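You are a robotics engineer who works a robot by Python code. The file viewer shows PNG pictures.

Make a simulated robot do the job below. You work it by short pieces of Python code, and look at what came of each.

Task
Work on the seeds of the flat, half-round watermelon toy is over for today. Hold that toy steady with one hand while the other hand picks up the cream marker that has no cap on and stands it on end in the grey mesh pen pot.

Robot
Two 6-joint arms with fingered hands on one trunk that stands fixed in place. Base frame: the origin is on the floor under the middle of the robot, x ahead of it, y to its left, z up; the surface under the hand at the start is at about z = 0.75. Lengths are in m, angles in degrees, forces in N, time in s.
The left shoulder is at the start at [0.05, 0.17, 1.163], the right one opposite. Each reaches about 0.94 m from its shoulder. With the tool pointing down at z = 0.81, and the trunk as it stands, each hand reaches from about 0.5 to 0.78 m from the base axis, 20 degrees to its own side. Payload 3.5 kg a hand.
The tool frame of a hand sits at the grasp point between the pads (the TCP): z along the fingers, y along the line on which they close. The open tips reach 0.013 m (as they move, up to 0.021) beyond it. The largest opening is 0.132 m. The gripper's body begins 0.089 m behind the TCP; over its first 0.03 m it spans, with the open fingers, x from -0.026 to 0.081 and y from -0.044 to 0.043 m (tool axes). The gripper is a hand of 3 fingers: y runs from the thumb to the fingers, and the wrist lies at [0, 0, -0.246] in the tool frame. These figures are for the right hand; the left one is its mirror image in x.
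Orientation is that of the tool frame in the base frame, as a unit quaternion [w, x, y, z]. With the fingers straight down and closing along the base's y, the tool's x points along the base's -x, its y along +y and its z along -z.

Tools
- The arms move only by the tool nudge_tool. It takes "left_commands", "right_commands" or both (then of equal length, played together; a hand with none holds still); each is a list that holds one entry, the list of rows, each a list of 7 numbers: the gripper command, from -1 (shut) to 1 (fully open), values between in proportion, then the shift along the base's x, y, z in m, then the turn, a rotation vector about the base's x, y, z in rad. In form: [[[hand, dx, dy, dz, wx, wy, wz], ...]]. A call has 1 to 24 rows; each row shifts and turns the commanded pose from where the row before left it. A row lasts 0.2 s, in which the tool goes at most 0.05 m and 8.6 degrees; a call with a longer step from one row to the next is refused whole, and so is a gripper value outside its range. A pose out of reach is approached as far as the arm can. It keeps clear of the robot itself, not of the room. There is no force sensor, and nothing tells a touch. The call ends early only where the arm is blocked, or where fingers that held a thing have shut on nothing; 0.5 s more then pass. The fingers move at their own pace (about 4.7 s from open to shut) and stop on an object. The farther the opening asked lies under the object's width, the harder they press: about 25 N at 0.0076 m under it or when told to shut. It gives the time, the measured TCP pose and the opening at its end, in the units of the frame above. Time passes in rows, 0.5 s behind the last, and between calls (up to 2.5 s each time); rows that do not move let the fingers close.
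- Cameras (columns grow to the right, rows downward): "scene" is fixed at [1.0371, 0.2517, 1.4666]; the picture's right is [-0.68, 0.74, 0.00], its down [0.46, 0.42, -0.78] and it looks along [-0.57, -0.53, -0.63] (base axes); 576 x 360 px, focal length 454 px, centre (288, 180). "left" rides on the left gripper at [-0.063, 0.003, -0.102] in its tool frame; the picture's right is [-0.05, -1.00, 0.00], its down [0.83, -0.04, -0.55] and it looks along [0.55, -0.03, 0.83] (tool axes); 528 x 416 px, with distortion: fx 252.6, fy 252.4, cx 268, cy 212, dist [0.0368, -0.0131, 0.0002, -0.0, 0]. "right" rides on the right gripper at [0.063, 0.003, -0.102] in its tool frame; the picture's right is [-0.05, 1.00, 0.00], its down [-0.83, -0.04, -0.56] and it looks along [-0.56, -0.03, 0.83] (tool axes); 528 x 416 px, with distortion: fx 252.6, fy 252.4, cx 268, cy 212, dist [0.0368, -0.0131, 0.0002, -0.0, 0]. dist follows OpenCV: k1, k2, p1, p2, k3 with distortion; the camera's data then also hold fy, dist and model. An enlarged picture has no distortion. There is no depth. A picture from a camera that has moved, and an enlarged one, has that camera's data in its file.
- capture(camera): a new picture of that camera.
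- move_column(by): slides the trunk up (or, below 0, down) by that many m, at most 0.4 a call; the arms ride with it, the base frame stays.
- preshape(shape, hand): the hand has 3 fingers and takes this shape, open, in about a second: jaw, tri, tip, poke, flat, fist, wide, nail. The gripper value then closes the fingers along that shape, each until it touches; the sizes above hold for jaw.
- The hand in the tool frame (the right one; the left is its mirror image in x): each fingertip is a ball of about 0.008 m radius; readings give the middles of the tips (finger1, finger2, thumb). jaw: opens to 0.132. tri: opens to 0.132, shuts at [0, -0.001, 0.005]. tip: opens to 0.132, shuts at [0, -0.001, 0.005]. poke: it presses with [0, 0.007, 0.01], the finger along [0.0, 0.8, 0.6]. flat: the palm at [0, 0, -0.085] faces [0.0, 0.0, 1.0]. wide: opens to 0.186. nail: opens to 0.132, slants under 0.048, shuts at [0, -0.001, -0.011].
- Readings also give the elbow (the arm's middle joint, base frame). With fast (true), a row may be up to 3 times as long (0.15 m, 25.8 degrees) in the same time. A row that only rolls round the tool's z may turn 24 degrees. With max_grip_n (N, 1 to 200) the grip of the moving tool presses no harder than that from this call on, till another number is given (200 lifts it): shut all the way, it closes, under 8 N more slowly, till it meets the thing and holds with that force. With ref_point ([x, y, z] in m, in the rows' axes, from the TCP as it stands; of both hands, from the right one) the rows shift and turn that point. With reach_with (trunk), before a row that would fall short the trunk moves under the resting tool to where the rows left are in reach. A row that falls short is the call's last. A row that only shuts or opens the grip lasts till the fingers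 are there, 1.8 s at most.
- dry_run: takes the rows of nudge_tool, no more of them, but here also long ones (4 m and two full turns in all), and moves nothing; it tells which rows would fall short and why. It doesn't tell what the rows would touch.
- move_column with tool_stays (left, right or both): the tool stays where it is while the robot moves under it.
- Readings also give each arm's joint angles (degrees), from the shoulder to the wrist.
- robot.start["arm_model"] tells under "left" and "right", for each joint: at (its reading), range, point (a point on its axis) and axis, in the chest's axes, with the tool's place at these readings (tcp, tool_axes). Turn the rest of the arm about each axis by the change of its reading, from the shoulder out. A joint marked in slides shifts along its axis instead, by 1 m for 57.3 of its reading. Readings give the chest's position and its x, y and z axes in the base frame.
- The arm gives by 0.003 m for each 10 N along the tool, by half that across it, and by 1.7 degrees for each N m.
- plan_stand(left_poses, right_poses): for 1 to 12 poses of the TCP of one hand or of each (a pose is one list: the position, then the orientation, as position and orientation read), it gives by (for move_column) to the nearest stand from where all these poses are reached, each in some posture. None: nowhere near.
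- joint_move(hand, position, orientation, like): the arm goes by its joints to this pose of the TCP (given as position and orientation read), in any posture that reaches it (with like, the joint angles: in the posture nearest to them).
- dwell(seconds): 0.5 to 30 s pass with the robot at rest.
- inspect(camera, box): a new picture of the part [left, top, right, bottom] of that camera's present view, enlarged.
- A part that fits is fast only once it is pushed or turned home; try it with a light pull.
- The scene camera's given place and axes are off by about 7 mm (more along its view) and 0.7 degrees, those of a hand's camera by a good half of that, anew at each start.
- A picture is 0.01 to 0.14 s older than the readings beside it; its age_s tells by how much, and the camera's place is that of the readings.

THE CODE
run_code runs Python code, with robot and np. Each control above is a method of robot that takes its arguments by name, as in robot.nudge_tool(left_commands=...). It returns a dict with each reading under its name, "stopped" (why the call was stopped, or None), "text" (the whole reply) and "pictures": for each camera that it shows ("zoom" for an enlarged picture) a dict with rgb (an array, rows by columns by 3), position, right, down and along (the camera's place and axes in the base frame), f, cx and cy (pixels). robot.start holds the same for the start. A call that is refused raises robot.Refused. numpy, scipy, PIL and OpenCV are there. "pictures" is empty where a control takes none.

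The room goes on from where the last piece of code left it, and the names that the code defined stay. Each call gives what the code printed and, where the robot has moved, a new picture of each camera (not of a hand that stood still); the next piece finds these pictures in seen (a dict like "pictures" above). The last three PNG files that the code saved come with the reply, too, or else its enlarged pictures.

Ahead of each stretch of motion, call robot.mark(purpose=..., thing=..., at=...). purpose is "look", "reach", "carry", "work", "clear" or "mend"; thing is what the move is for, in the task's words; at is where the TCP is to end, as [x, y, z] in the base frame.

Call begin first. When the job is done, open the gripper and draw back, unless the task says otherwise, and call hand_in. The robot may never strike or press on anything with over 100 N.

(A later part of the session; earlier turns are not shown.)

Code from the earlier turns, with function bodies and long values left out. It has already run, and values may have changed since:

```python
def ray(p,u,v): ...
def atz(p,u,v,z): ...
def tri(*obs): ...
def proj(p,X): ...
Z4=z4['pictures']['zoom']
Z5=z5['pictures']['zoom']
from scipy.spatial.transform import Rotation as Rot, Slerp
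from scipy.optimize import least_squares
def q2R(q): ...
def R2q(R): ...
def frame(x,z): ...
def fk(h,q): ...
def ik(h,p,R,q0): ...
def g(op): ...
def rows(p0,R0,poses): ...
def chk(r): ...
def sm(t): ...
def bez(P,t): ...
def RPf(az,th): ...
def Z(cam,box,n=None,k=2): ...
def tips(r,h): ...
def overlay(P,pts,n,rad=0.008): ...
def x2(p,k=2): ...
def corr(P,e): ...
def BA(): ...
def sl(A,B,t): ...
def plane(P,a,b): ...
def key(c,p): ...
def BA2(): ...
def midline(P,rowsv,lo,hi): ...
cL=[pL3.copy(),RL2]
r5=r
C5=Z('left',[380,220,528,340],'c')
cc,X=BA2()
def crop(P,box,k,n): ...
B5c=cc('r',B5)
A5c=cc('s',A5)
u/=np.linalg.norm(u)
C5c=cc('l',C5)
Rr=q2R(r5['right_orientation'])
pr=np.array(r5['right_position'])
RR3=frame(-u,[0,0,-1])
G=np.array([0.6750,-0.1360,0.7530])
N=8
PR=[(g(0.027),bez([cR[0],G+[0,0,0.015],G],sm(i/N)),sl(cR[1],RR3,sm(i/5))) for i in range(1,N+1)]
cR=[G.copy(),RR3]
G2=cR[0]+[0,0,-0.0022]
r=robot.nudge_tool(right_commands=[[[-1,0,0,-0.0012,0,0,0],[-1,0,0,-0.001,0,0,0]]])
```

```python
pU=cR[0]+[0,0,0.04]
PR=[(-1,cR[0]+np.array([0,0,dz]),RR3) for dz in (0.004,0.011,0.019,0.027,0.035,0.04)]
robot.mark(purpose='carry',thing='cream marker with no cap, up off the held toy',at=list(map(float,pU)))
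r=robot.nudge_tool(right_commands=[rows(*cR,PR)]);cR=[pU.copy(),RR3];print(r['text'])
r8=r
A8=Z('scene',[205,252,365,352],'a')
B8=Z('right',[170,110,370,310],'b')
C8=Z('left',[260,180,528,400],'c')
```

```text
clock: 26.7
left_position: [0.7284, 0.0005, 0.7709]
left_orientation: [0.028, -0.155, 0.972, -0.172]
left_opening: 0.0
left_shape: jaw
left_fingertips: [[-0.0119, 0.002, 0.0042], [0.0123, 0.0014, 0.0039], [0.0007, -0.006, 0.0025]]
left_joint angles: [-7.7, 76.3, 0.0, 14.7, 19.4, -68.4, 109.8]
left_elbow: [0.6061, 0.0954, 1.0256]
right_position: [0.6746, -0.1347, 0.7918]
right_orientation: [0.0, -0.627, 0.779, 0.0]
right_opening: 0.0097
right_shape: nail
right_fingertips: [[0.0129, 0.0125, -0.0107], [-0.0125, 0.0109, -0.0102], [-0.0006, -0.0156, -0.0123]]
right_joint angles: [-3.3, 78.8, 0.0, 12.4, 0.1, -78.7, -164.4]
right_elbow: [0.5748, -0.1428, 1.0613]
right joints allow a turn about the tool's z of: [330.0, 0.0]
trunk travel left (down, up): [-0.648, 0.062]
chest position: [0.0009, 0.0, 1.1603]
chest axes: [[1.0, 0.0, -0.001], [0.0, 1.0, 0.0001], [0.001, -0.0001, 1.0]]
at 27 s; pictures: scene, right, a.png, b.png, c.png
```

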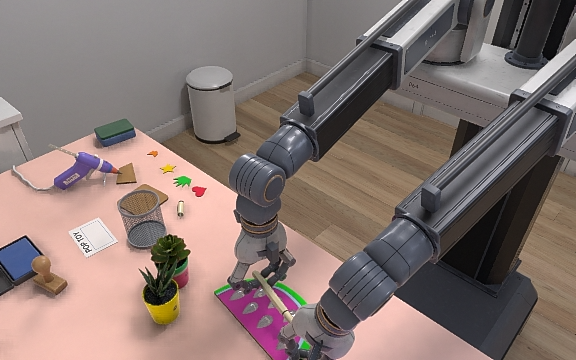

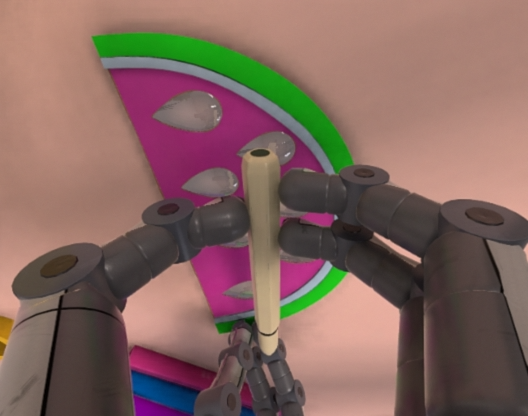

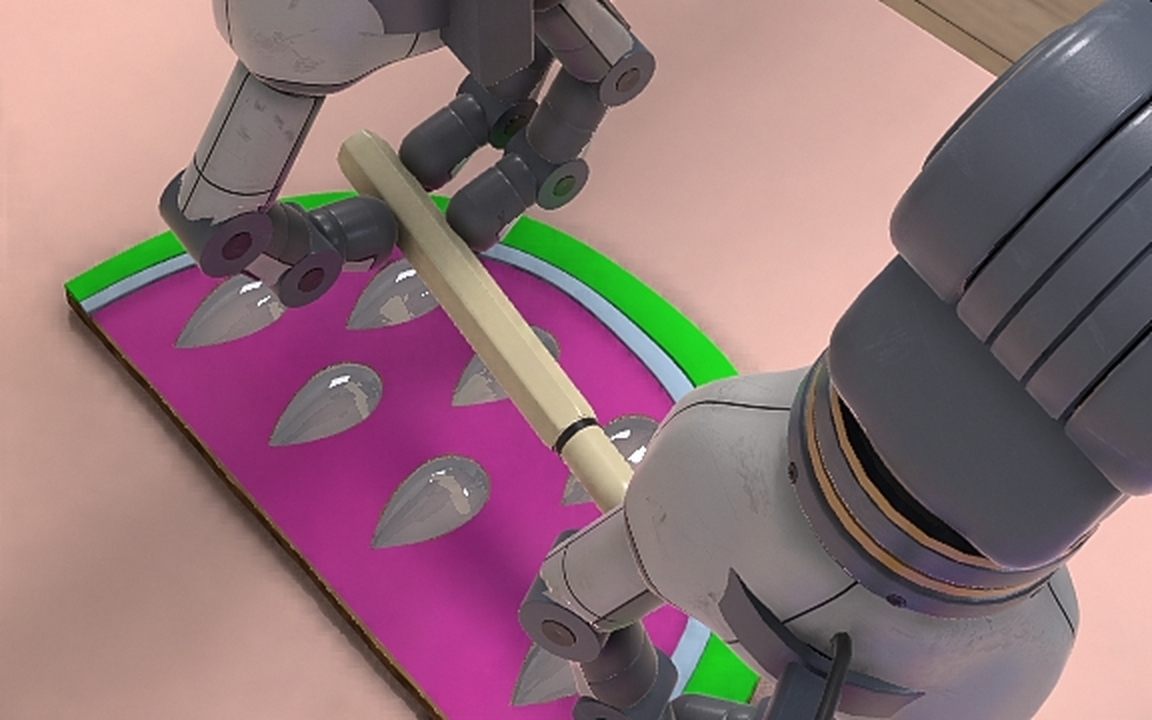

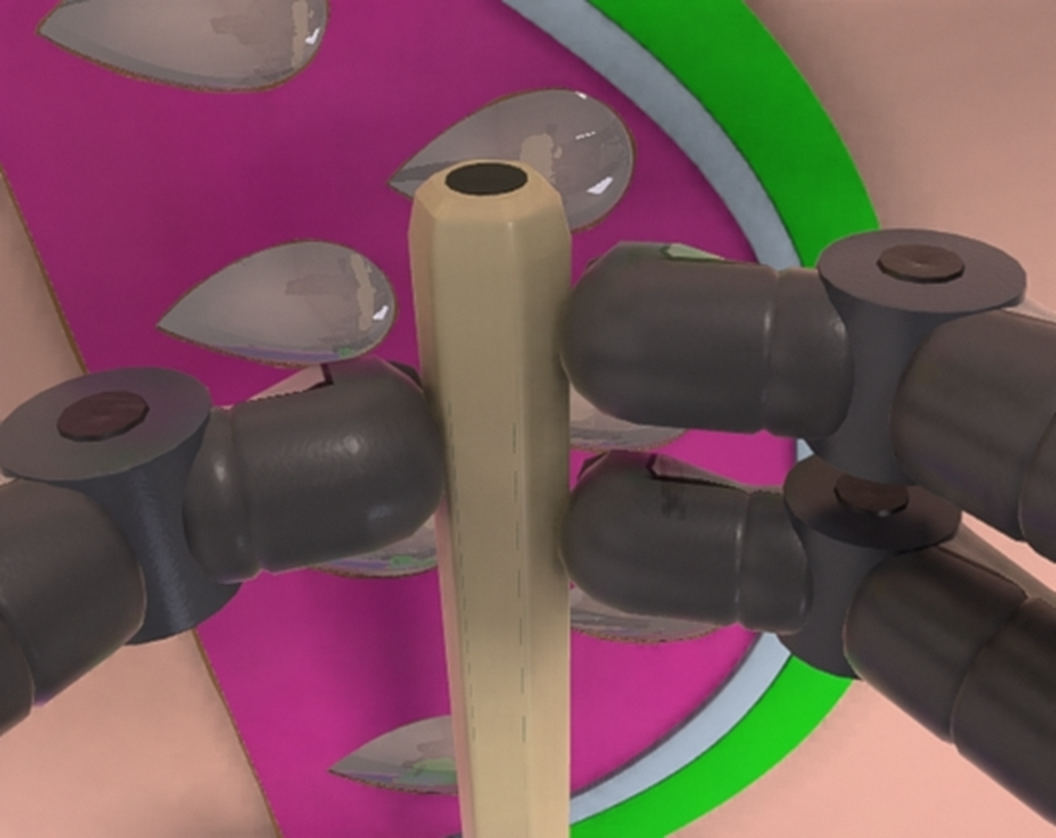

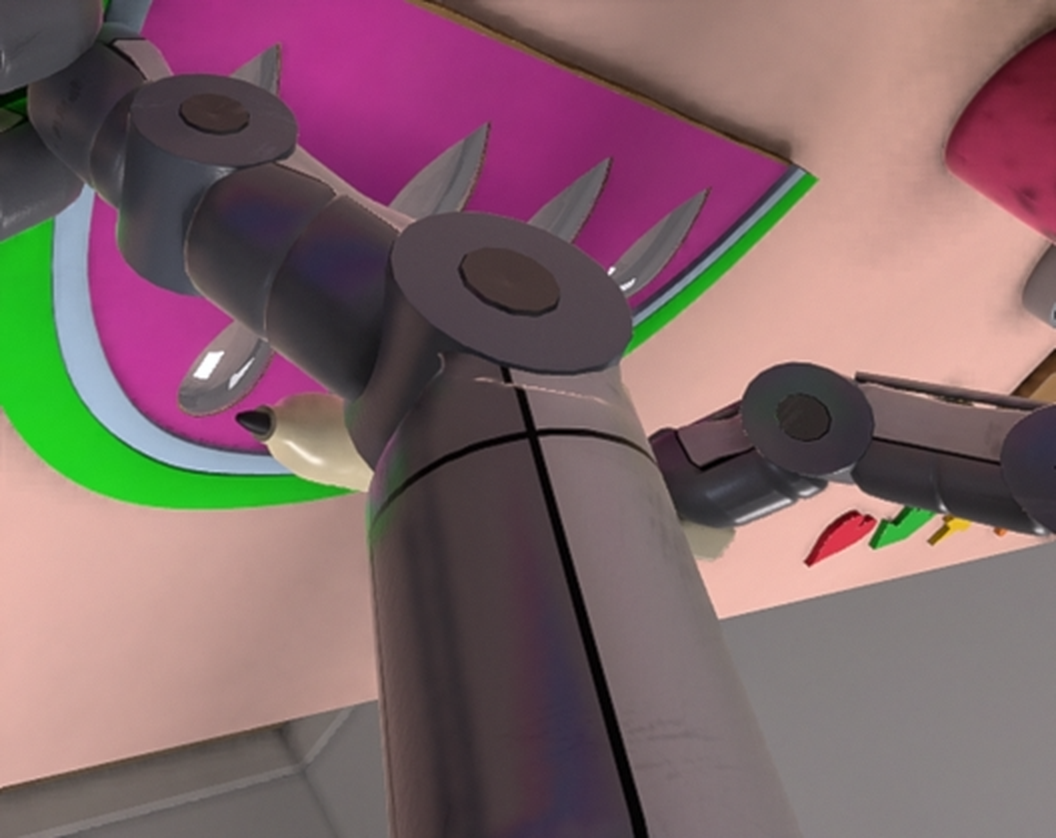

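```python
S8=dict(seen);Rr=q2R(r8['right_orientation']);pr=np.array(r8['right_position'])
T,e=tri((cc('l',C8),236,417),(cc('r',S8['right']),269.5,356));tipT=Rr.inv().apply(T-pr);print(T,e,tipT)
T,e=tri((cc('s',A8),355,146),(cc('r',B8),486,179));buttT=Rr.inv().apply(T-pr);print(T,e,buttT,np.linalg.norm(buttT-tipT))
POT=np.array([0.7277,-0.4375]);ZR=0.8465;ZB=0.753
def RP(az,th,ph):return RPf(az,th)*Rot.from_rotvec([0,0,np.radians(ph)])
def handpts(op=0.0):
    out=[]
    for x,sg in ((-0.012,1),(0.012,1),(0,-1)):
        J=np.array([[x,sg*(0.014+op),-0.011],[x,sg*(0.036+op),-0.018],[x,sg*(0.056+op*.7),-0.042],[x,sg*0.03,-0.088]])
        for a,b in zip(J,J[1:]):out+=list(np.linspace(a,b,10))
    return np.array(out)
def clear(p,R,op=0):
    H=p+R.apply(handpts(op));rad=np.linalg.norm(H[:,:2]-POT,axis=1)
    return (np.hypot(rad-0.039,np.maximum(H[:,2]-(ZR-0.002),0))-0.002-0.0092).min()
az=40;fw=np.array([np.cos(np.radians(az)),-np.sin(np.radians(az)),0]);q0=np.array([13,67,0,9,-100,-28,-160.])
for th in (8,12,16,20):
  for ph in (-8,0,8):
    for back in (0,0.012):
        R=RP(az,th,ph);tip=np.r_[POT,ZB+0.002]-back*fw;p=tip-R.apply(tipT);ax=R.apply(buttT-tipT);ax/=np.linalg.norm(ax)
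        atrim=tip+ax*(ZR-tip[2])/ax[2]
        print(th,ph,back,'clr',round(clear(p,R),4),round(clear(p,R,0.012),4),'barrel gap',round(0.037-0.0072-np.linalg.norm(atrim[:2]-POT),4),'tilt',round(np.degrees(np.arccos(ax[2]))),ik('right',p,R,q0).round(0))
```

```text
[ 0.7035 -0.023   0.8004] [0.0007, 0.0007] [-0.1153 -0.0043 -0.0086]
[ 0.6697 -0.1607  0.802 ] [0.0002, 0.0002] [ 0.0265 -0.0008 -0.0102] 0.14180606017167713
8 -8 0 clr 0.0101 0.0089 barrel gap 0.0139 tilt 10 [  13.   64.   -0.   10. -120.  -32. -150.]
8 -8 0.012 clr 0.0098 0.009 barrel gap 0.0192 tilt 10 [  12.   63.    0.    9. -120.  -32. -150.]
8 0 0 clr 0.0028 0.0022 barrel gap 0.0178 tilt 7 [  14.   64.   -0.    9. -122.  -30. -140.]
8 0 0.012 clr 0.0028 0.0023 barrel gap 0.0275 tilt 7 [  14.   63.    0.    9. -122.  -31. -140.]
8 8 0 clr -0.0021 -0.0008 barrel gap 0.0105 tilt 12 [  16.   63.   -0.    9. -125.  -30. -130.]
8 8 0.012 clr -0.0023 -0.0016 barrel gap 0.0145 tilt 12 [  15.   63.    0.    9. -125.  -30. -129.]
12 -8 0 clr 0.0094 0.0076 barrel gap 0.0085 tilt 13 [  13.   66.    0.   10. -111.  -28. -158.]
12 -8 0.012 clr 0.0092 0.0083 barrel gap 0.0173 tilt 13 [  13.   65.    0.    9. -111.  -29. -158.]
12 0 0 clr 0.002 0.0011 barrel gap 0.0113 tilt 11 [  15.   65.    0.   10. -113.  -27. -149.]
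12 0 0.012 clr 0.0022 0.0013 barrel gap 0.023 tilt 11 [  14.   65.    0.    9. -114.  -28. -148.]
12 8 0 clr -0.0028 0.0001 barrel gap 0.0058 tilt 15 [  16.   65.   -0.    9. -116.  -26. -138.]
12 8 0.012 clr -0.0031 -0.0022 barrel gap 0.013 tilt 15 [  16.   64.   -0.    9. -116.  -26. -138.]
16 -8 0 clr 0.0059 0.0044 barrel gap 0.0024 tilt 17 [  14.   67.    0.   10. -101.  -26. -169.]
16 -8 0.012 clr 0.0079 0.0068 barrel gap 0.0128 tilt 17 [  13.   67.    0.   10. -101.  -26. -168.]
16 0 0 clr 0.0004 -0.0007 barrel gap 0.0046 tilt 15 [  15.   67.   -0.   10. -102.  -24. -160.]
16 0 0.012 clr 0.001 -0.0002 barrel gap 0.0165 tilt 15 [  15.   67.    0.    9. -103.  -25. -159.]
16 8 0 clr -0.0039 0.0018 barrel gap 0.0002 tilt 18 [  17.   67.    0.    9. -104.  -23. -150.]
16 8 0.012 clr -0.0044 -0.0022 barrel gap 0.0093 tilt 18 [  16.   66.   -0.    9. -105.  -23. -149.]
20 -8 0 clr -0.0001 0.0003 barrel gap -0.0042 tilt 20 [  14.   69.   -0.   10.  -88.  -24. -181.]
20 -8 0.012 clr 0.006 0.0041 barrel gap 0.0068 tilt 20 [  14.   68.    0.   10.  -89.  -24. -180.]
20 0 0 clr -0.0027 -0.001 barrel gap -0.0024 tilt 19 [  16.   69.    0.   10.  -89.  -23. -172.]
20 0 0.012 clr -0.001 -0.0026 barrel gap 0.0095 tilt 19 [  15.   68.    0.   10.  -90.  -23. -171.]
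20 8 0 clr -0.003 0.0045 barrel gap -0.0061 tilt 21 [  17.   68.   -0.   10.  -90.  -21. -163.]
20 8 0.012 clr -0.0062 -0.0012 barrel gap 0.004 tilt 21 [  17.   68.   -0.    9.  -91.  -22. -162.]
at 27 s; pictures: none, as the robot has not moved
```

```python
qa=ik('right',cR[0],cR[1],np.array(r8['right_joint angles']))
RO=RP(40,2,-3);tipO=np.r_[POT,0.870];pO=tipO-RO.apply(tipT)
qb=ik('right',pO,RO,np.array([12,72,0,6,-113,-32,-150.]));print(qa.round(0),qb.round(0))
tip0=cR[0]+cR[1].apply(tipT)
N=24;PR=[];q=qa.copy()
for i in range(1,N+1):
    t=sm(i/N);tp=bez([tip0,[0.675,-0.09,0.89],[0.635,-0.37,0.93],tipO],t)
    w=qa+(qb-qa)*t
    def f(x):
        qq=w.copy();qq[[0,1,3]]=x;p,R=fk('right',qq);return p+R.apply(tipT)-tp
    x=least_squares(f,q[[0,1,3]],xtol=1e-12,ftol=1e-14,gtol=1e-14).x;q=w.copy();q[[0,1,3]]=x;p,R=fk('right',q)
    if i==N:p,R=pO,RO
    PR.append((-1,p,R))
    pts=p+R.apply(np.vstack([handpts(),np.linspace(tipT,buttT,10)]))
    dpl=np.hypot(np.maximum(np.linalg.norm(pts[:,:2]-[0.757,-0.29],axis=1)-0.045,0),np.maximum(pts[:,2]-0.88,0)).min()
    if i%2==0:print(p.round(3),tp.round(3),q.round(0),round(dpl,3))
rr=rows(*cR,PR);print(chk(rr))
print(robot.dry_run(right_commands=[rr])['text'])
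```

```text
[  -3.   79.   -0.   13.    0.  -79. -165.] [  13.   72.   -0.    7. -118.  -31. -150.]
[ 0.675 -0.141  0.8  ] [ 0.702 -0.028  0.805] [  -4.   79.   -0.   12.   -2.  -78. -164.] 0.098
[ 0.673 -0.155  0.823] [ 0.697 -0.042  0.819] [  -5.   81.   -0.   11.   -9.  -75. -163.] 0.091
[ 0.669 -0.181  0.857] [ 0.69  -0.069  0.838] [  -6.   82.   -0.    9.  -18.  -71. -162.] 0.079
[ 0.662 -0.219  0.896] [ 0.682 -0.111  0.859] [  -6.   83.   -0.    6.  -31.  -66. -161.] 0.074
[ 0.655 -0.265  0.935] [ 0.674 -0.167  0.878] [  -5.   83.   -0.    4.  -44.  -61. -159.] 0.082
[ 0.65  -0.315  0.967] [ 0.67  -0.23   0.891] [  -3.   81.   -0.    3.  -59.  -55. -157.] 0.061
[ 0.654 -0.361  0.99 ] [ 0.672 -0.294  0.898] [   1.   79.   -0.    3.  -74.  -49. -155.] 0.044
[ 0.668 -0.399  1.001] [ 0.68  -0.35   0.897] [   5.   76.   -0.    3.  -88.  -43. -154.] 0.055
[ 0.689 -0.424  1.002] [ 0.693 -0.392  0.891] [   9.   74.   -0.    4. -100.  -38. -152.] 0.076
[ 0.712 -0.438  0.996] [ 0.709 -0.419  0.882] [  11.   73.   -0.    6. -110.  -34. -151.] 0.093
[ 0.731 -0.443  0.988] [ 0.722 -0.433  0.873] [  13.   72.   -0.    7. -116.  -32. -150.] 0.102
[ 0.738 -0.444  0.985] [ 0.728 -0.438  0.87 ] [  13.   72.   -0.    7. -118.  -31. -150.] 0.105
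(np.float64(0.03074784576360228), np.float64(7.004774791964677))
every row is in reach
right fingertips at the last pose, as now bent (base frame): [[0.723, -0.445, 1.0], [0.722, -0.445, 0.976], [0.739, -0.423, 0.986]]
at 27 s; pictures: scene
```

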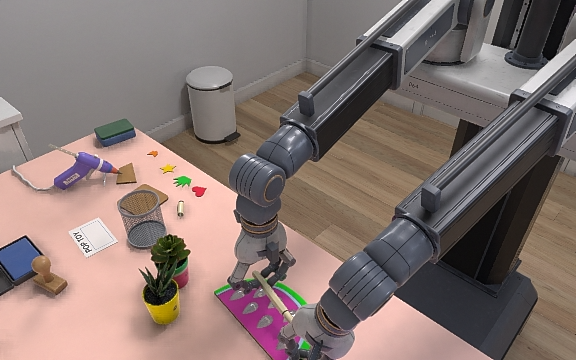

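```python
robot.mark(purpose='carry',thing='cream marker with no cap, to the grey mesh pen pot',at=list(map(float,pO)))
r=robot.nudge_tool(right_commands=[rr]);cR=[pO.copy(),RO];print(r['text'])
r9=r
A9=Z('scene',[40,100,280,260],'a')
B9=Z('right',[140,140,400,416],'b')
```

```text
clock: 32.4
left_position: [0.7283, 0.0005, 0.7709]
left_orientation: [0.028, -0.155, 0.972, -0.172]
left_opening: 0.0
left_shape: jaw
left_fingertips: [[-0.0119, 0.002, 0.0042], [0.0123, 0.0014, 0.0039], [0.0007, -0.006, 0.0025]]
left_joint angles: [-7.7, 76.3, 0.0, 14.7, 19.4, -68.4, 109.8]
left_elbow: [0.6061, 0.0954, 1.0256]
right_position: [0.7376, -0.4444, 0.9871]
right_orientation: [0.253, 0.684, -0.228, 0.645]
right_opening: 0.0097
right_shape: nail
right_fingertips: [[0.0129, 0.0125, -0.0107], [-0.0125, 0.0109, -0.0102], [-0.0006, -0.0156, -0.0123]]
right_joint angles: [13.0, 72.1, 0.0, 6.7, -117.8, -30.5, -150.3]
right_elbow: [0.4548, -0.2643, 1.0291]
right joints allow a turn about the tool's z of: [320.0, -20.0]
trunk travel left (down, up): [-0.648, 0.062]
chest position: [0.0008, -0.0002, 1.1603]
chest axes: [[1.0, 0.0, -0.0009], [0.0, 1.0, 0.0002], [0.0009, -0.0002, 1.0]]
at 32 s; pictures: scene, right, a.png, b.png
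```

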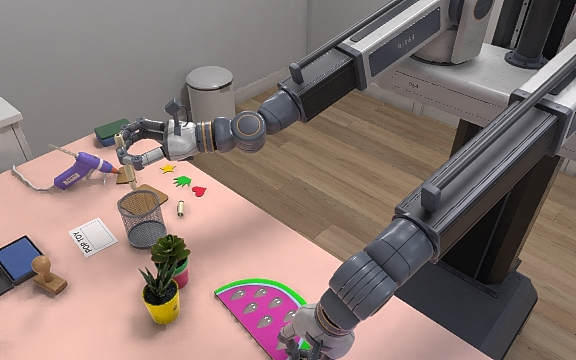

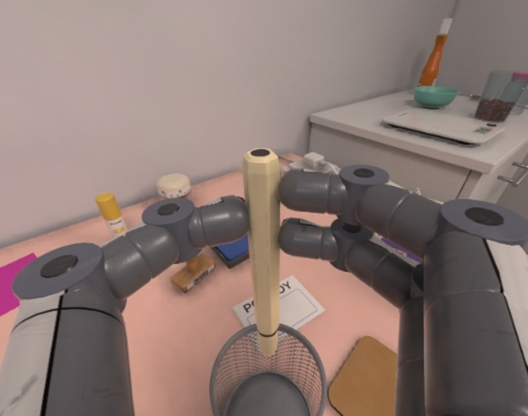

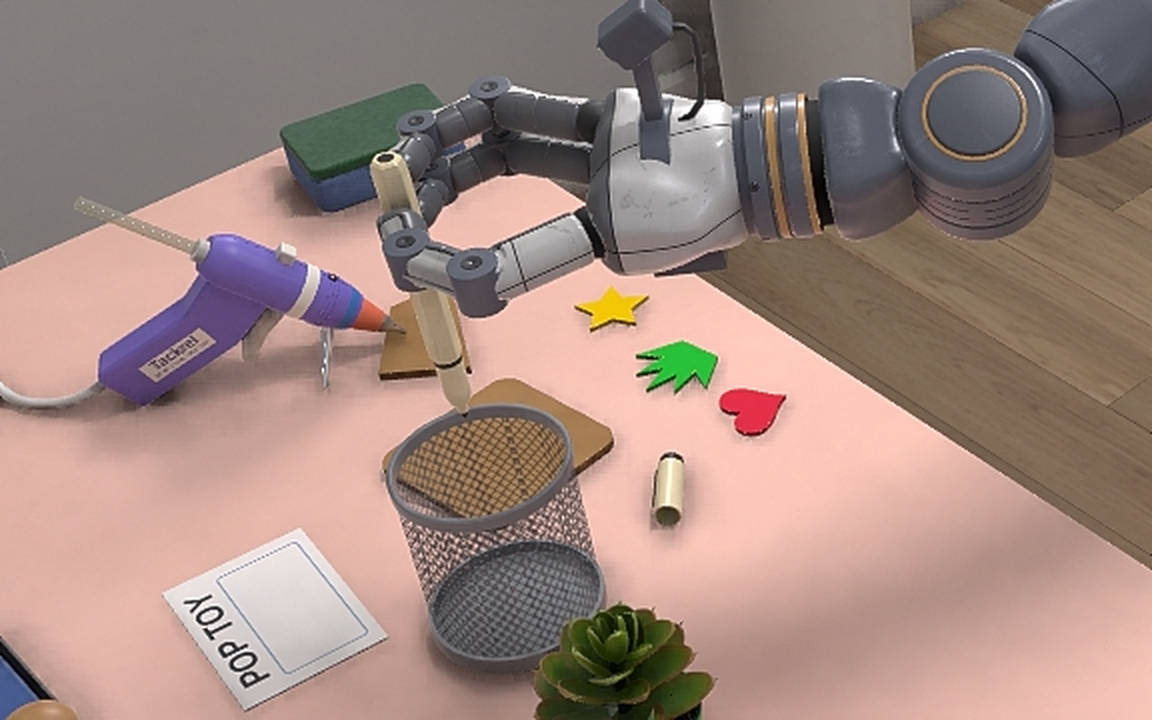

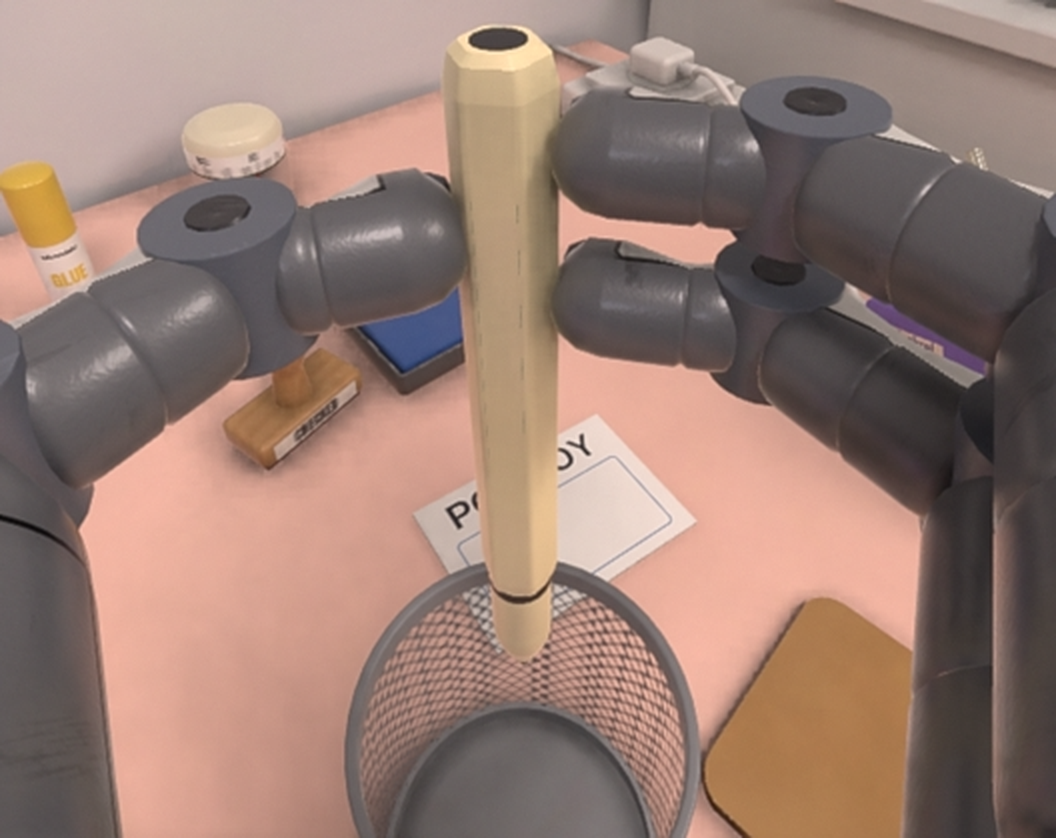

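```python
A9c=cc('s',A9);B9c=cc('r',B9);Z5c=cc('s',Z5);Z4c=cc('r',Z4)
def fitc(obs,z0):
    def f(x):return [np.linalg.norm(atz(P,a,b,x[2])[:2]-x[:2])-x[3] for P,L in obs for a,b in L]
    so=least_squares(f,[*POT,z0,0.04],x_scale=.01);return so.x,np.abs(so.fun).max()
print('rim',fitc([(B9c,[(352,760),(372,670),(420,603),(470,574),(580,577),(630,610),(675,680),(693,770),(687,830),(360,830)]),(Z5c,[(149,145),(180,97),(255,72),(310,86),(328,112),(290,160),(210,182),(165,172)]),(Z4c,[(183,322),(344,322),(263,389),(263,254)])],.847))
print('bottom',fitc([(B9c,[(402,820),(430,760),(520,712),(600,745),(638,820)]),(Z4c,[(198,232),(331,232),(264,175)])],.753))
Rr=q2R(r9['right_orientation']);pr=np.array(r9['right_position']);T=pr+Rr.apply(tipT);print(T,proj(A9c,T),proj(A9c,pr+Rr.apply(buttT)),pr-pO)
RD=RP(40,11,-7);tipD=np.r_[POT,0.7525]
N=14;PR=[]
for i in range(1,N+1):
    t=1-(1-sm(i/N))**1.15;R=sl(RO,RD,t);PR.append((-1,tipO+(tipD-tipO)*t-R.apply(tipT),R))
pD=PR[-1][1];rr=rows(*cR,PR);print(chk(rr),clear(pD,RD))
print(robot.dry_run(right_commands=[rr])['text'])
```

```text
rim (array([ 0.7266, -0.4353,  0.8468,  0.0385]), np.float64(0.0036684522970071645))
bottom (array([ 0.7278, -0.4355,  0.7556,  0.0364]), np.float64(0.0018662989009769274))
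[ 0.7264 -0.4373  0.8722] [472.9283 419.0223] [389.7053 159.4468] [-0.0008 -0.0001  0.0021]
(np.float64(0.0137501164708379), np.float64(1.1024434392278215)) 0.00668067905512873
every row is in reach
right fingertips at the last pose, as now bent (base frame): [[0.744, -0.451, 0.881], [0.739, -0.45, 0.857], [0.758, -0.428, 0.866]]
at 32 s; pictures: scene
```

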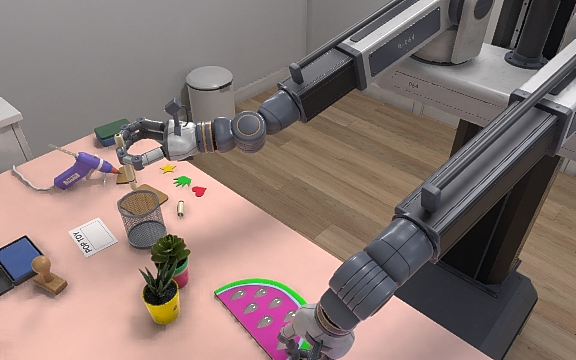

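```python
robot.mark(purpose='carry',thing='cream marker with no cap, down into the grey mesh pen pot',at=list(map(float,pD)))
r=robot.nudge_tool(right_commands=[rr]);cR=[pD.copy(),RD];print(r['text'])
r10=r
Rr=q2R(r['right_orientation']);pr=np.array(r['right_position']);print(pr+Rr.apply(tipT),pr-pD)
A10=Z('scene',[70,150,246,260],'a')
B10=Z('right',[120,120,420,416],'b')
```

```text
clock: 35.6
left_position: [0.7284, 0.0009, 0.7709]
left_orientation: [0.028, -0.155, 0.972, -0.172]
left_opening: 0.0
left_shape: jaw
left_fingertips: [[-0.0119, 0.002, 0.0042], [0.0123, 0.0014, 0.0039], [0.0007, -0.006, 0.0025]]
left_joint angles: [-7.7, 76.3, 0.0, 14.7, 19.5, -68.4, 109.8]
left_elbow: [0.6061, 0.0954, 1.0256]
right_position: [0.7556, -0.4488, 0.8644]
right_orientation: [0.253, 0.74, -0.218, 0.584]
right_opening: 0.0092
right_shape: nail
right_fingertips: [[0.0129, 0.0125, -0.0107], [-0.0125, 0.0109, -0.0102], [-0.0006, -0.0156, -0.0123]]
right_joint angles: [13.3, 64.9, 0.0, 9.7, -114.7, -28.9, -153.9]
right_elbow: [0.482, -0.2728, 0.9546]
right joints allow a turn about the tool's z of: [320.0, -20.0]
trunk travel left (down, up): [-0.648, 0.062]
chest position: [0.0009, -0.0003, 1.1603]
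chest axes: [[1.0, 0.0, -0.001], [0.0, 1.0, 0.0004], [0.001, -0.0004, 1.0]]
[ 0.7261 -0.4369  0.7532] [-0.0016  0.0007  0.0007]
at 36 s; pictures: scene, right, a.png, b.png
```

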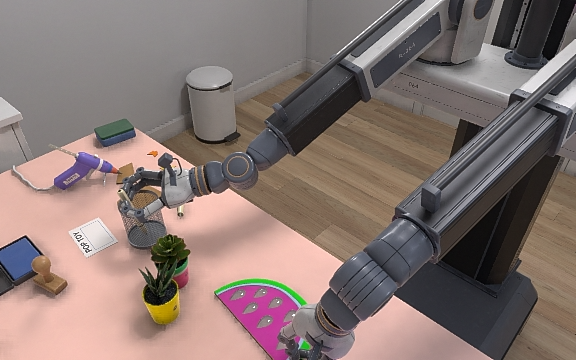

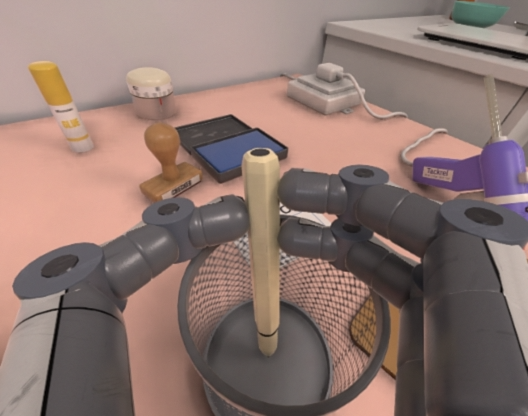

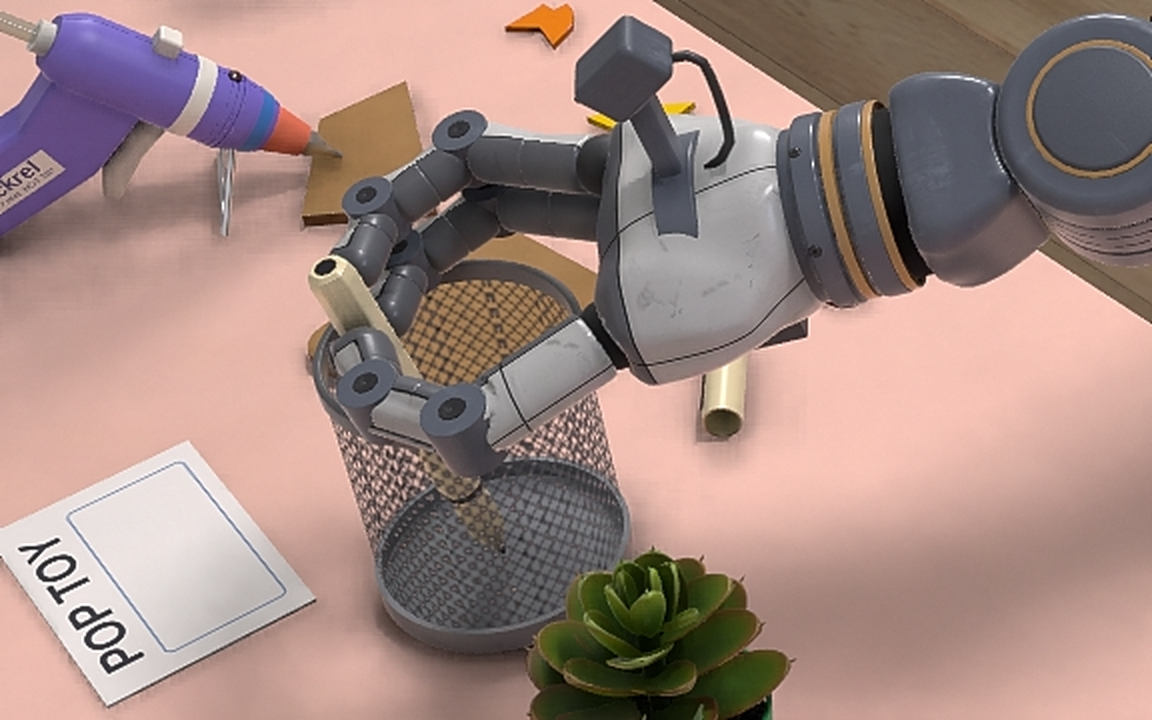

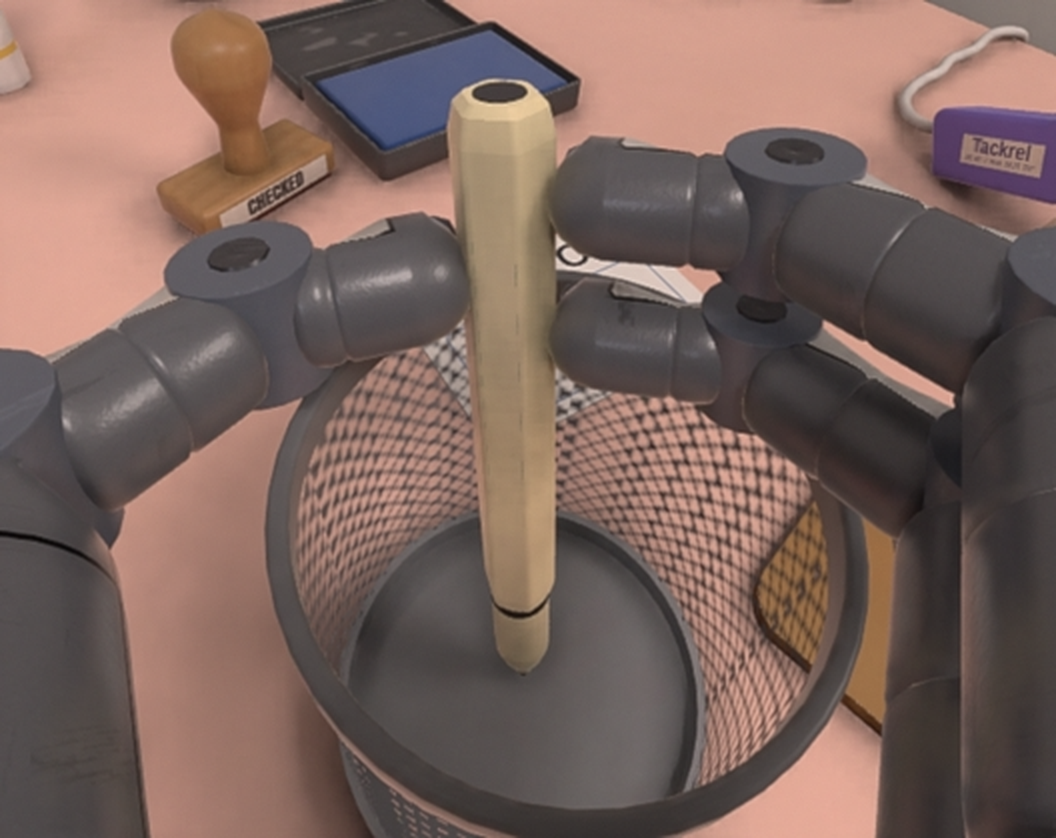

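```python
robot.mark(purpose='clear',thing='cream marker with no cap, let go in the pen pot',at=list(map(float,pD)))
r=robot.nudge_tool(right_commands=[[[g(0.038),0,0,0,0,0,0]]]);print(r['stopped'],r['right_opening'],r['right_fingertips'])
A11=Z('scene',[70,150,246,260],'a')
```

```text
None 0.0362 [[0.0125, 0.0274, -0.0097], [-0.012, 0.0274, -0.0113], [0.0001, -0.0278, -0.0123]]
at 37 s; pictures: scene, right, a.png
```

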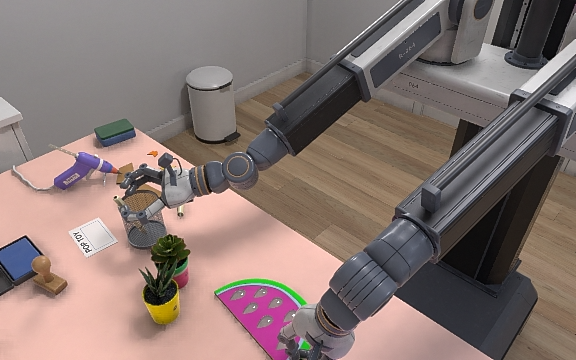

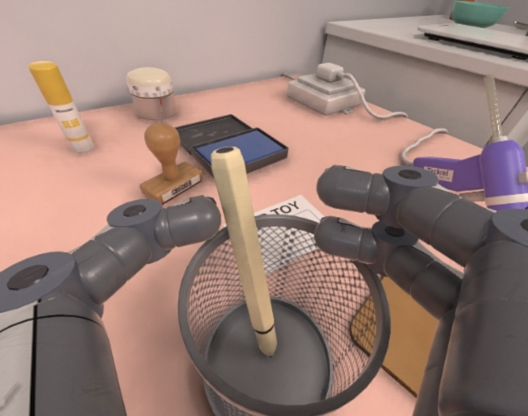

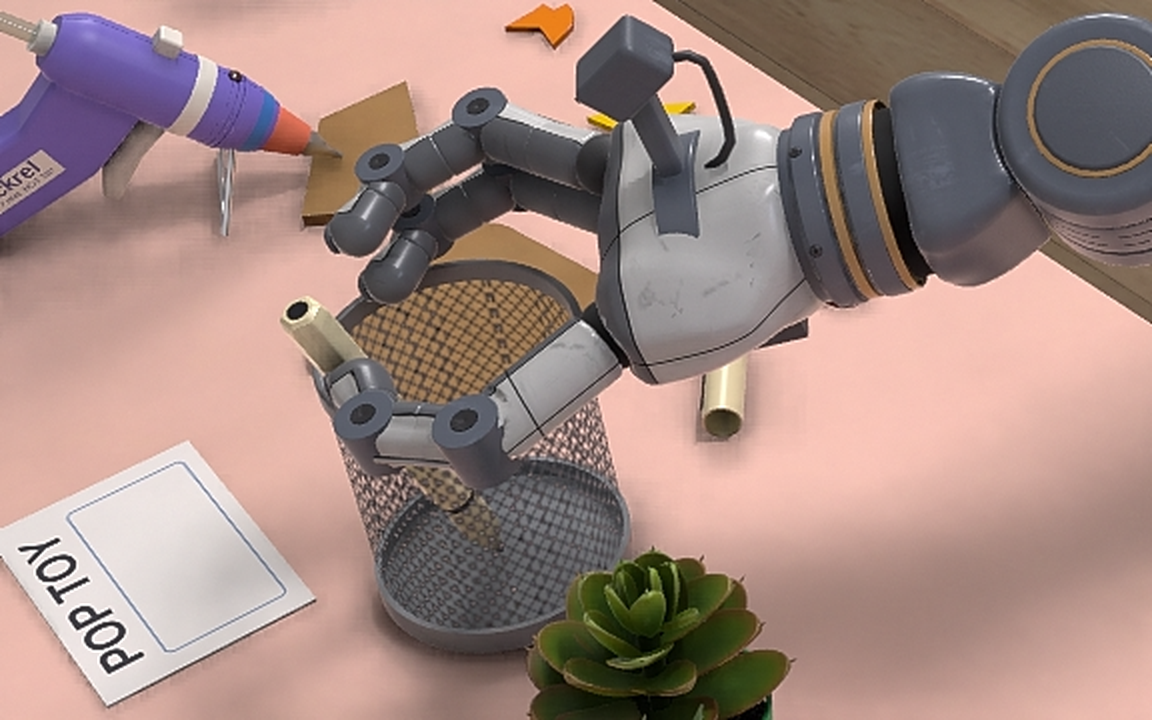

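```python
zR=RD.apply([0,0,1]);pRe=cR[0]-0.13*zR+[0,0,0.085];RRe=RP(40,4,0)
pLe=cL[0]+[-0.04,0.05,0.15]
N=20;PR=[];PL=[]
for i in range(1,N+1):
    t=sm(i/N);tl_=sm((i-2)/(N-2))
    PR.append((g(0.038) if i<6 else 1,bez([cR[0],cR[0]-0.06*zR+[0,0,0.03],pRe],t),sl(RD,RRe,sm((i-4)/(N-4)))))
    PL.append((-1 if i<7 else 1,bez([cL[0],cL[0]+[0,0,0.08],pLe],tl_),cL[1]))
rr=rows(*cR,PR);rl=rows(*cL,PL);print(chk(rr),chk(rl),min(clear(p,R,0.014) for _,p,R in PR))
d=robot.dry_run(left_commands=[rl],right_commands=[rr])['text'];print(d)
if 'every row is in reach' in d:
    robot.mark(purpose='clear',thing='pen pot with the marker, and the watermelon toy',at=list(map(float,pRe)))
    r=robot.nudge_tool(left_commands=[rl],right_commands=[rr]);print(r['text'])
    A12=Z('scene',[70,150,246,260],'a');B12=Z('right',[160,150,380,370],'b');A13=Z('scene',[200,260,340,360],'c')
```

```text
(np.float64(0.012741488497556816), np.float64(0.9229566297415598)) (np.float64(0.013651977743662521), np.float64(0.0)) 0.0052018778472357145
every row is in reach
left fingertips at the last pose, as now bent (base frame): [[0.7, 0.056, 0.915], [0.677, 0.048, 0.915], [0.691, 0.045, 0.918]]
right fingertips at the last pose, as now bent (base frame): [[0.635, -0.381, 0.988], [0.632, -0.38, 0.964], [0.668, -0.337, 0.976]]
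clock: 41.4
left_position: [0.6887, 0.051, 0.919]
left_orientation: [0.028, -0.155, 0.972, -0.172]
left_opening: 0.1309
left_shape: jaw
left_fingertips: [[-0.0121, 0.0737, 0.0058], [0.0121, 0.0727, 0.0049], [0.0004, -0.0756, 0.0043]]
left_joint angles: [-3.6, 89.0, 0.0, 11.0, 18.8, -81.7, 110.1]
left_elbow: [0.5628, 0.1393, 1.1539]
right_position: [0.6601, -0.3658, 0.9756]
right_orientation: [0.233, 0.688, -0.249, 0.641]
right_opening: 0.132
right_shape: nail
right_fingertips: [[0.012, 0.074, 0.0051], [-0.012, 0.0745, 0.0048], [0.0009, -0.0743, 0.003]]
right_joint angles: [5.2, 68.1, 0.0, 1.9, -112.9, -38.0, -149.0]
right_elbow: [0.3739, -0.1996, 1.0325]
left joints allow a turn about the tool's z of: [280.0, -60.0]
right joints allow a turn about the tool's z of: [320.0, -20.0]
trunk travel left (down, up): [-0.648, 0.062]
chest position: [0.0008, 0.0, 1.1603]
chest axes: [[1.0, 0.0, -0.0009], [0.0, 1.0, 0.0001], [0.0009, -0.0001, 1.0]]
at 41 s; pictures: scene, right, left, a.png, b.png, c.png
```

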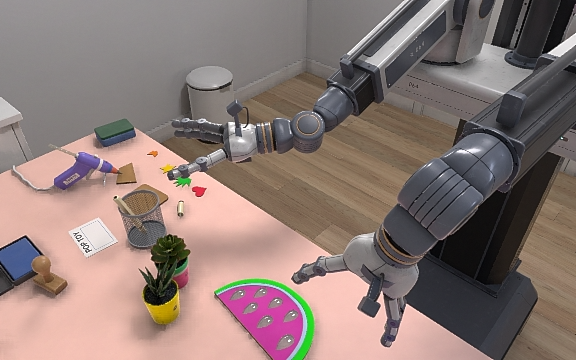

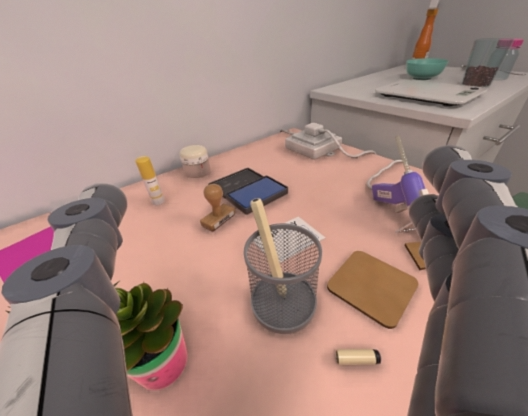

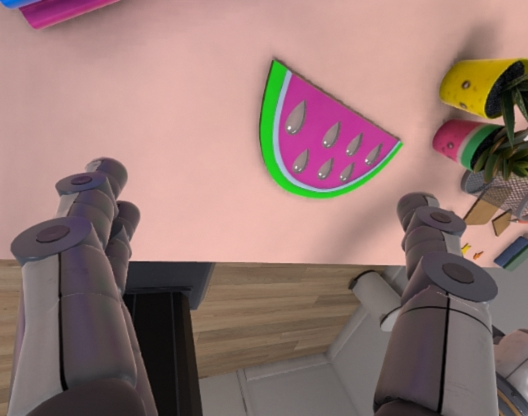

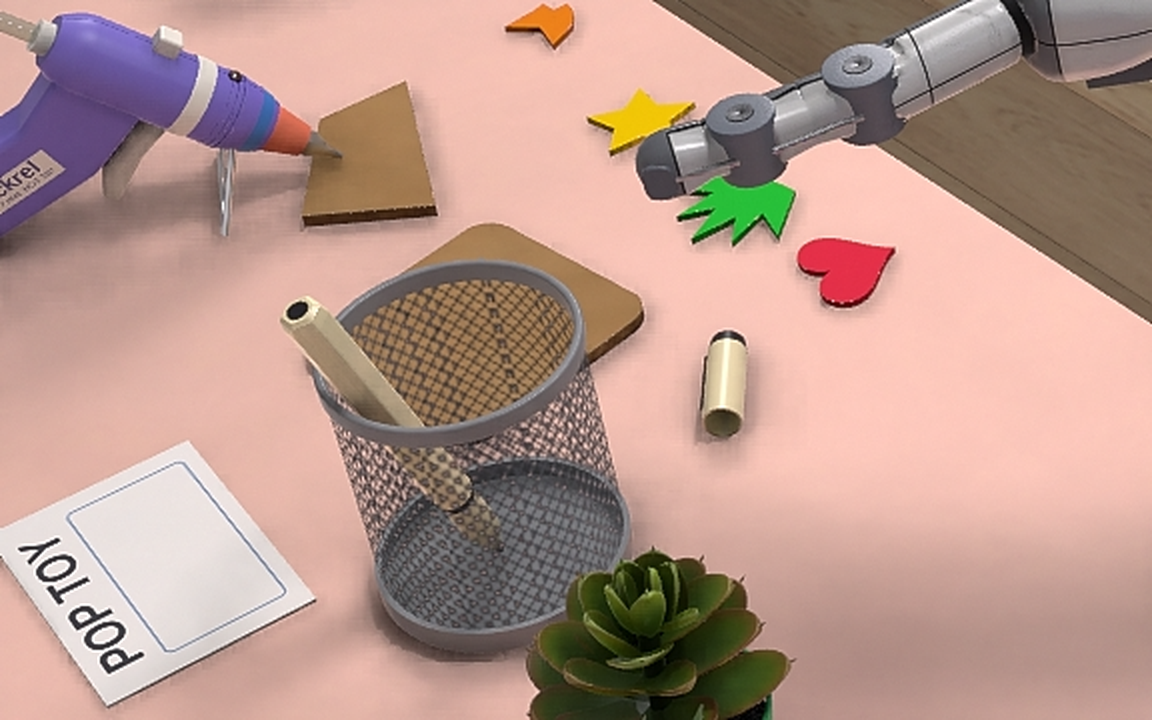

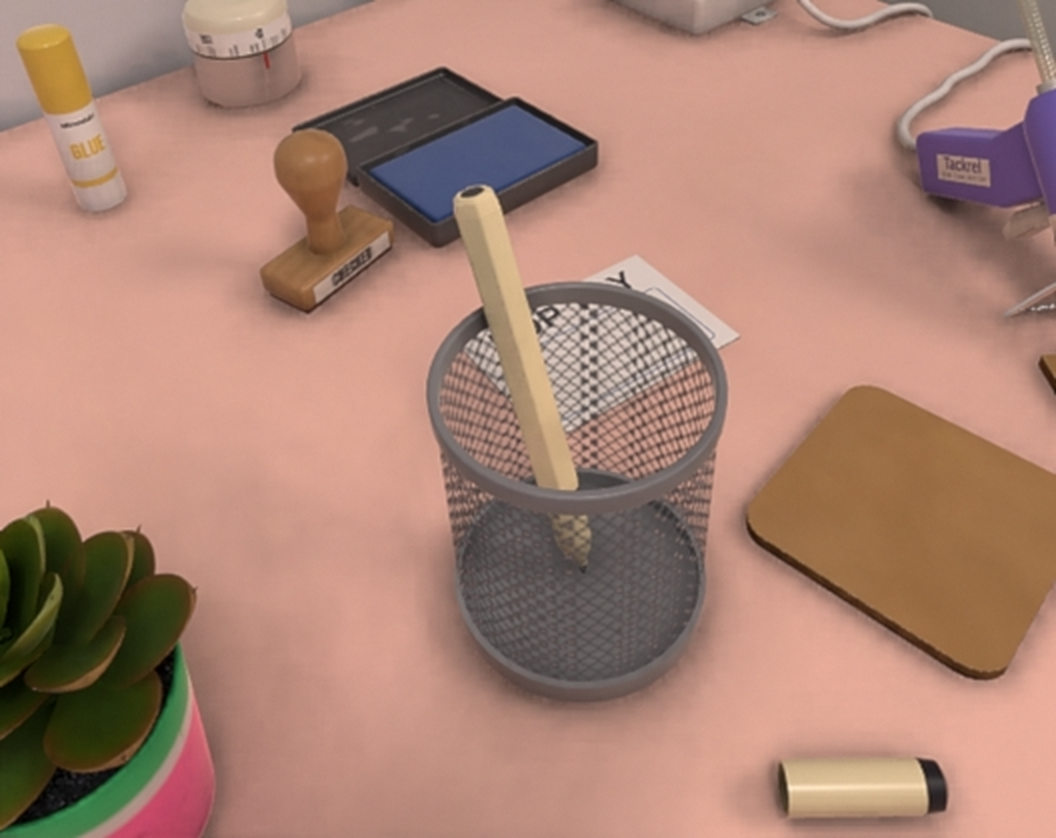

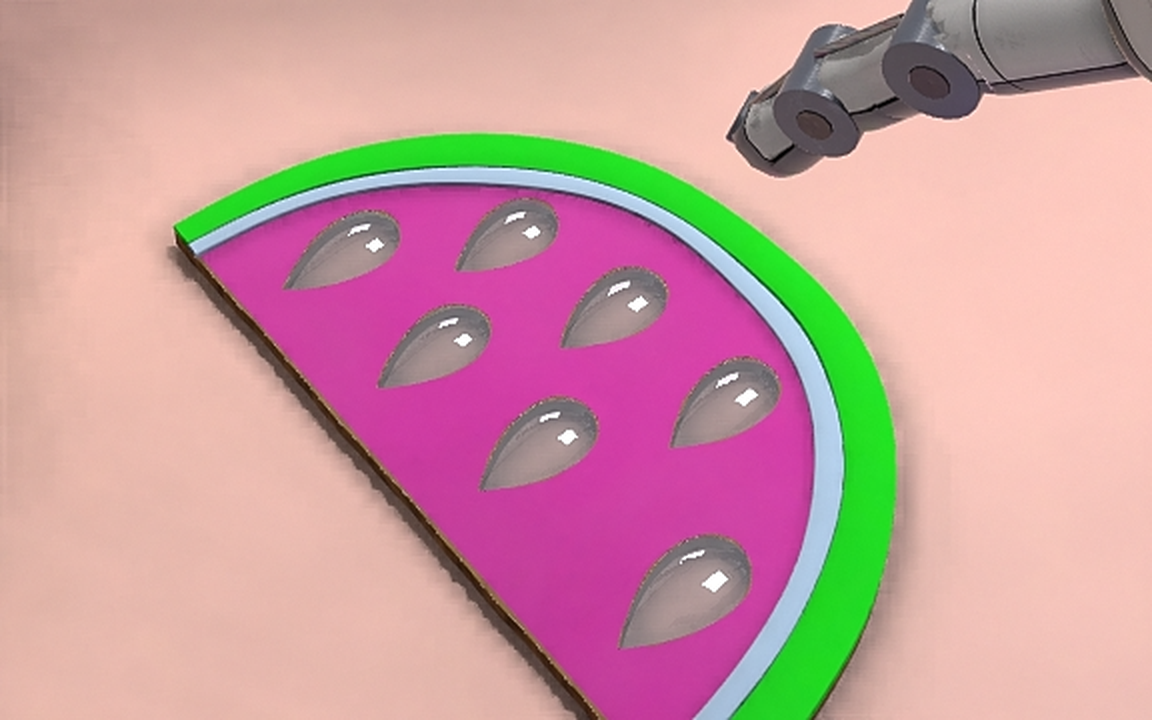

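```python
a,b=cc('s',A12),cc('r',B12)
T,_=tri((a,501,551),(b,584,572));Bq,_=tri((a,297,310),(b,473,192));d=Bq-T
print(T,Bq,np.degrees(np.arccos(d[2]/np.linalg.norm(d))))
print('toy corner shift',atz(cc('s',A13),174,226,X['cornerR'][2])-X['cornerR'])
```

```text
[ 0.7269 -0.4388  0.7512] [ 0.7696 -0.4379  0.8852] 17.678116602464083
toy corner shift [ 0.0031 -0.0006  0.    ]
at 41 s; pictures: none, as the robot has not moved
```

Request:
hand_in()

```text
Handed in.
```

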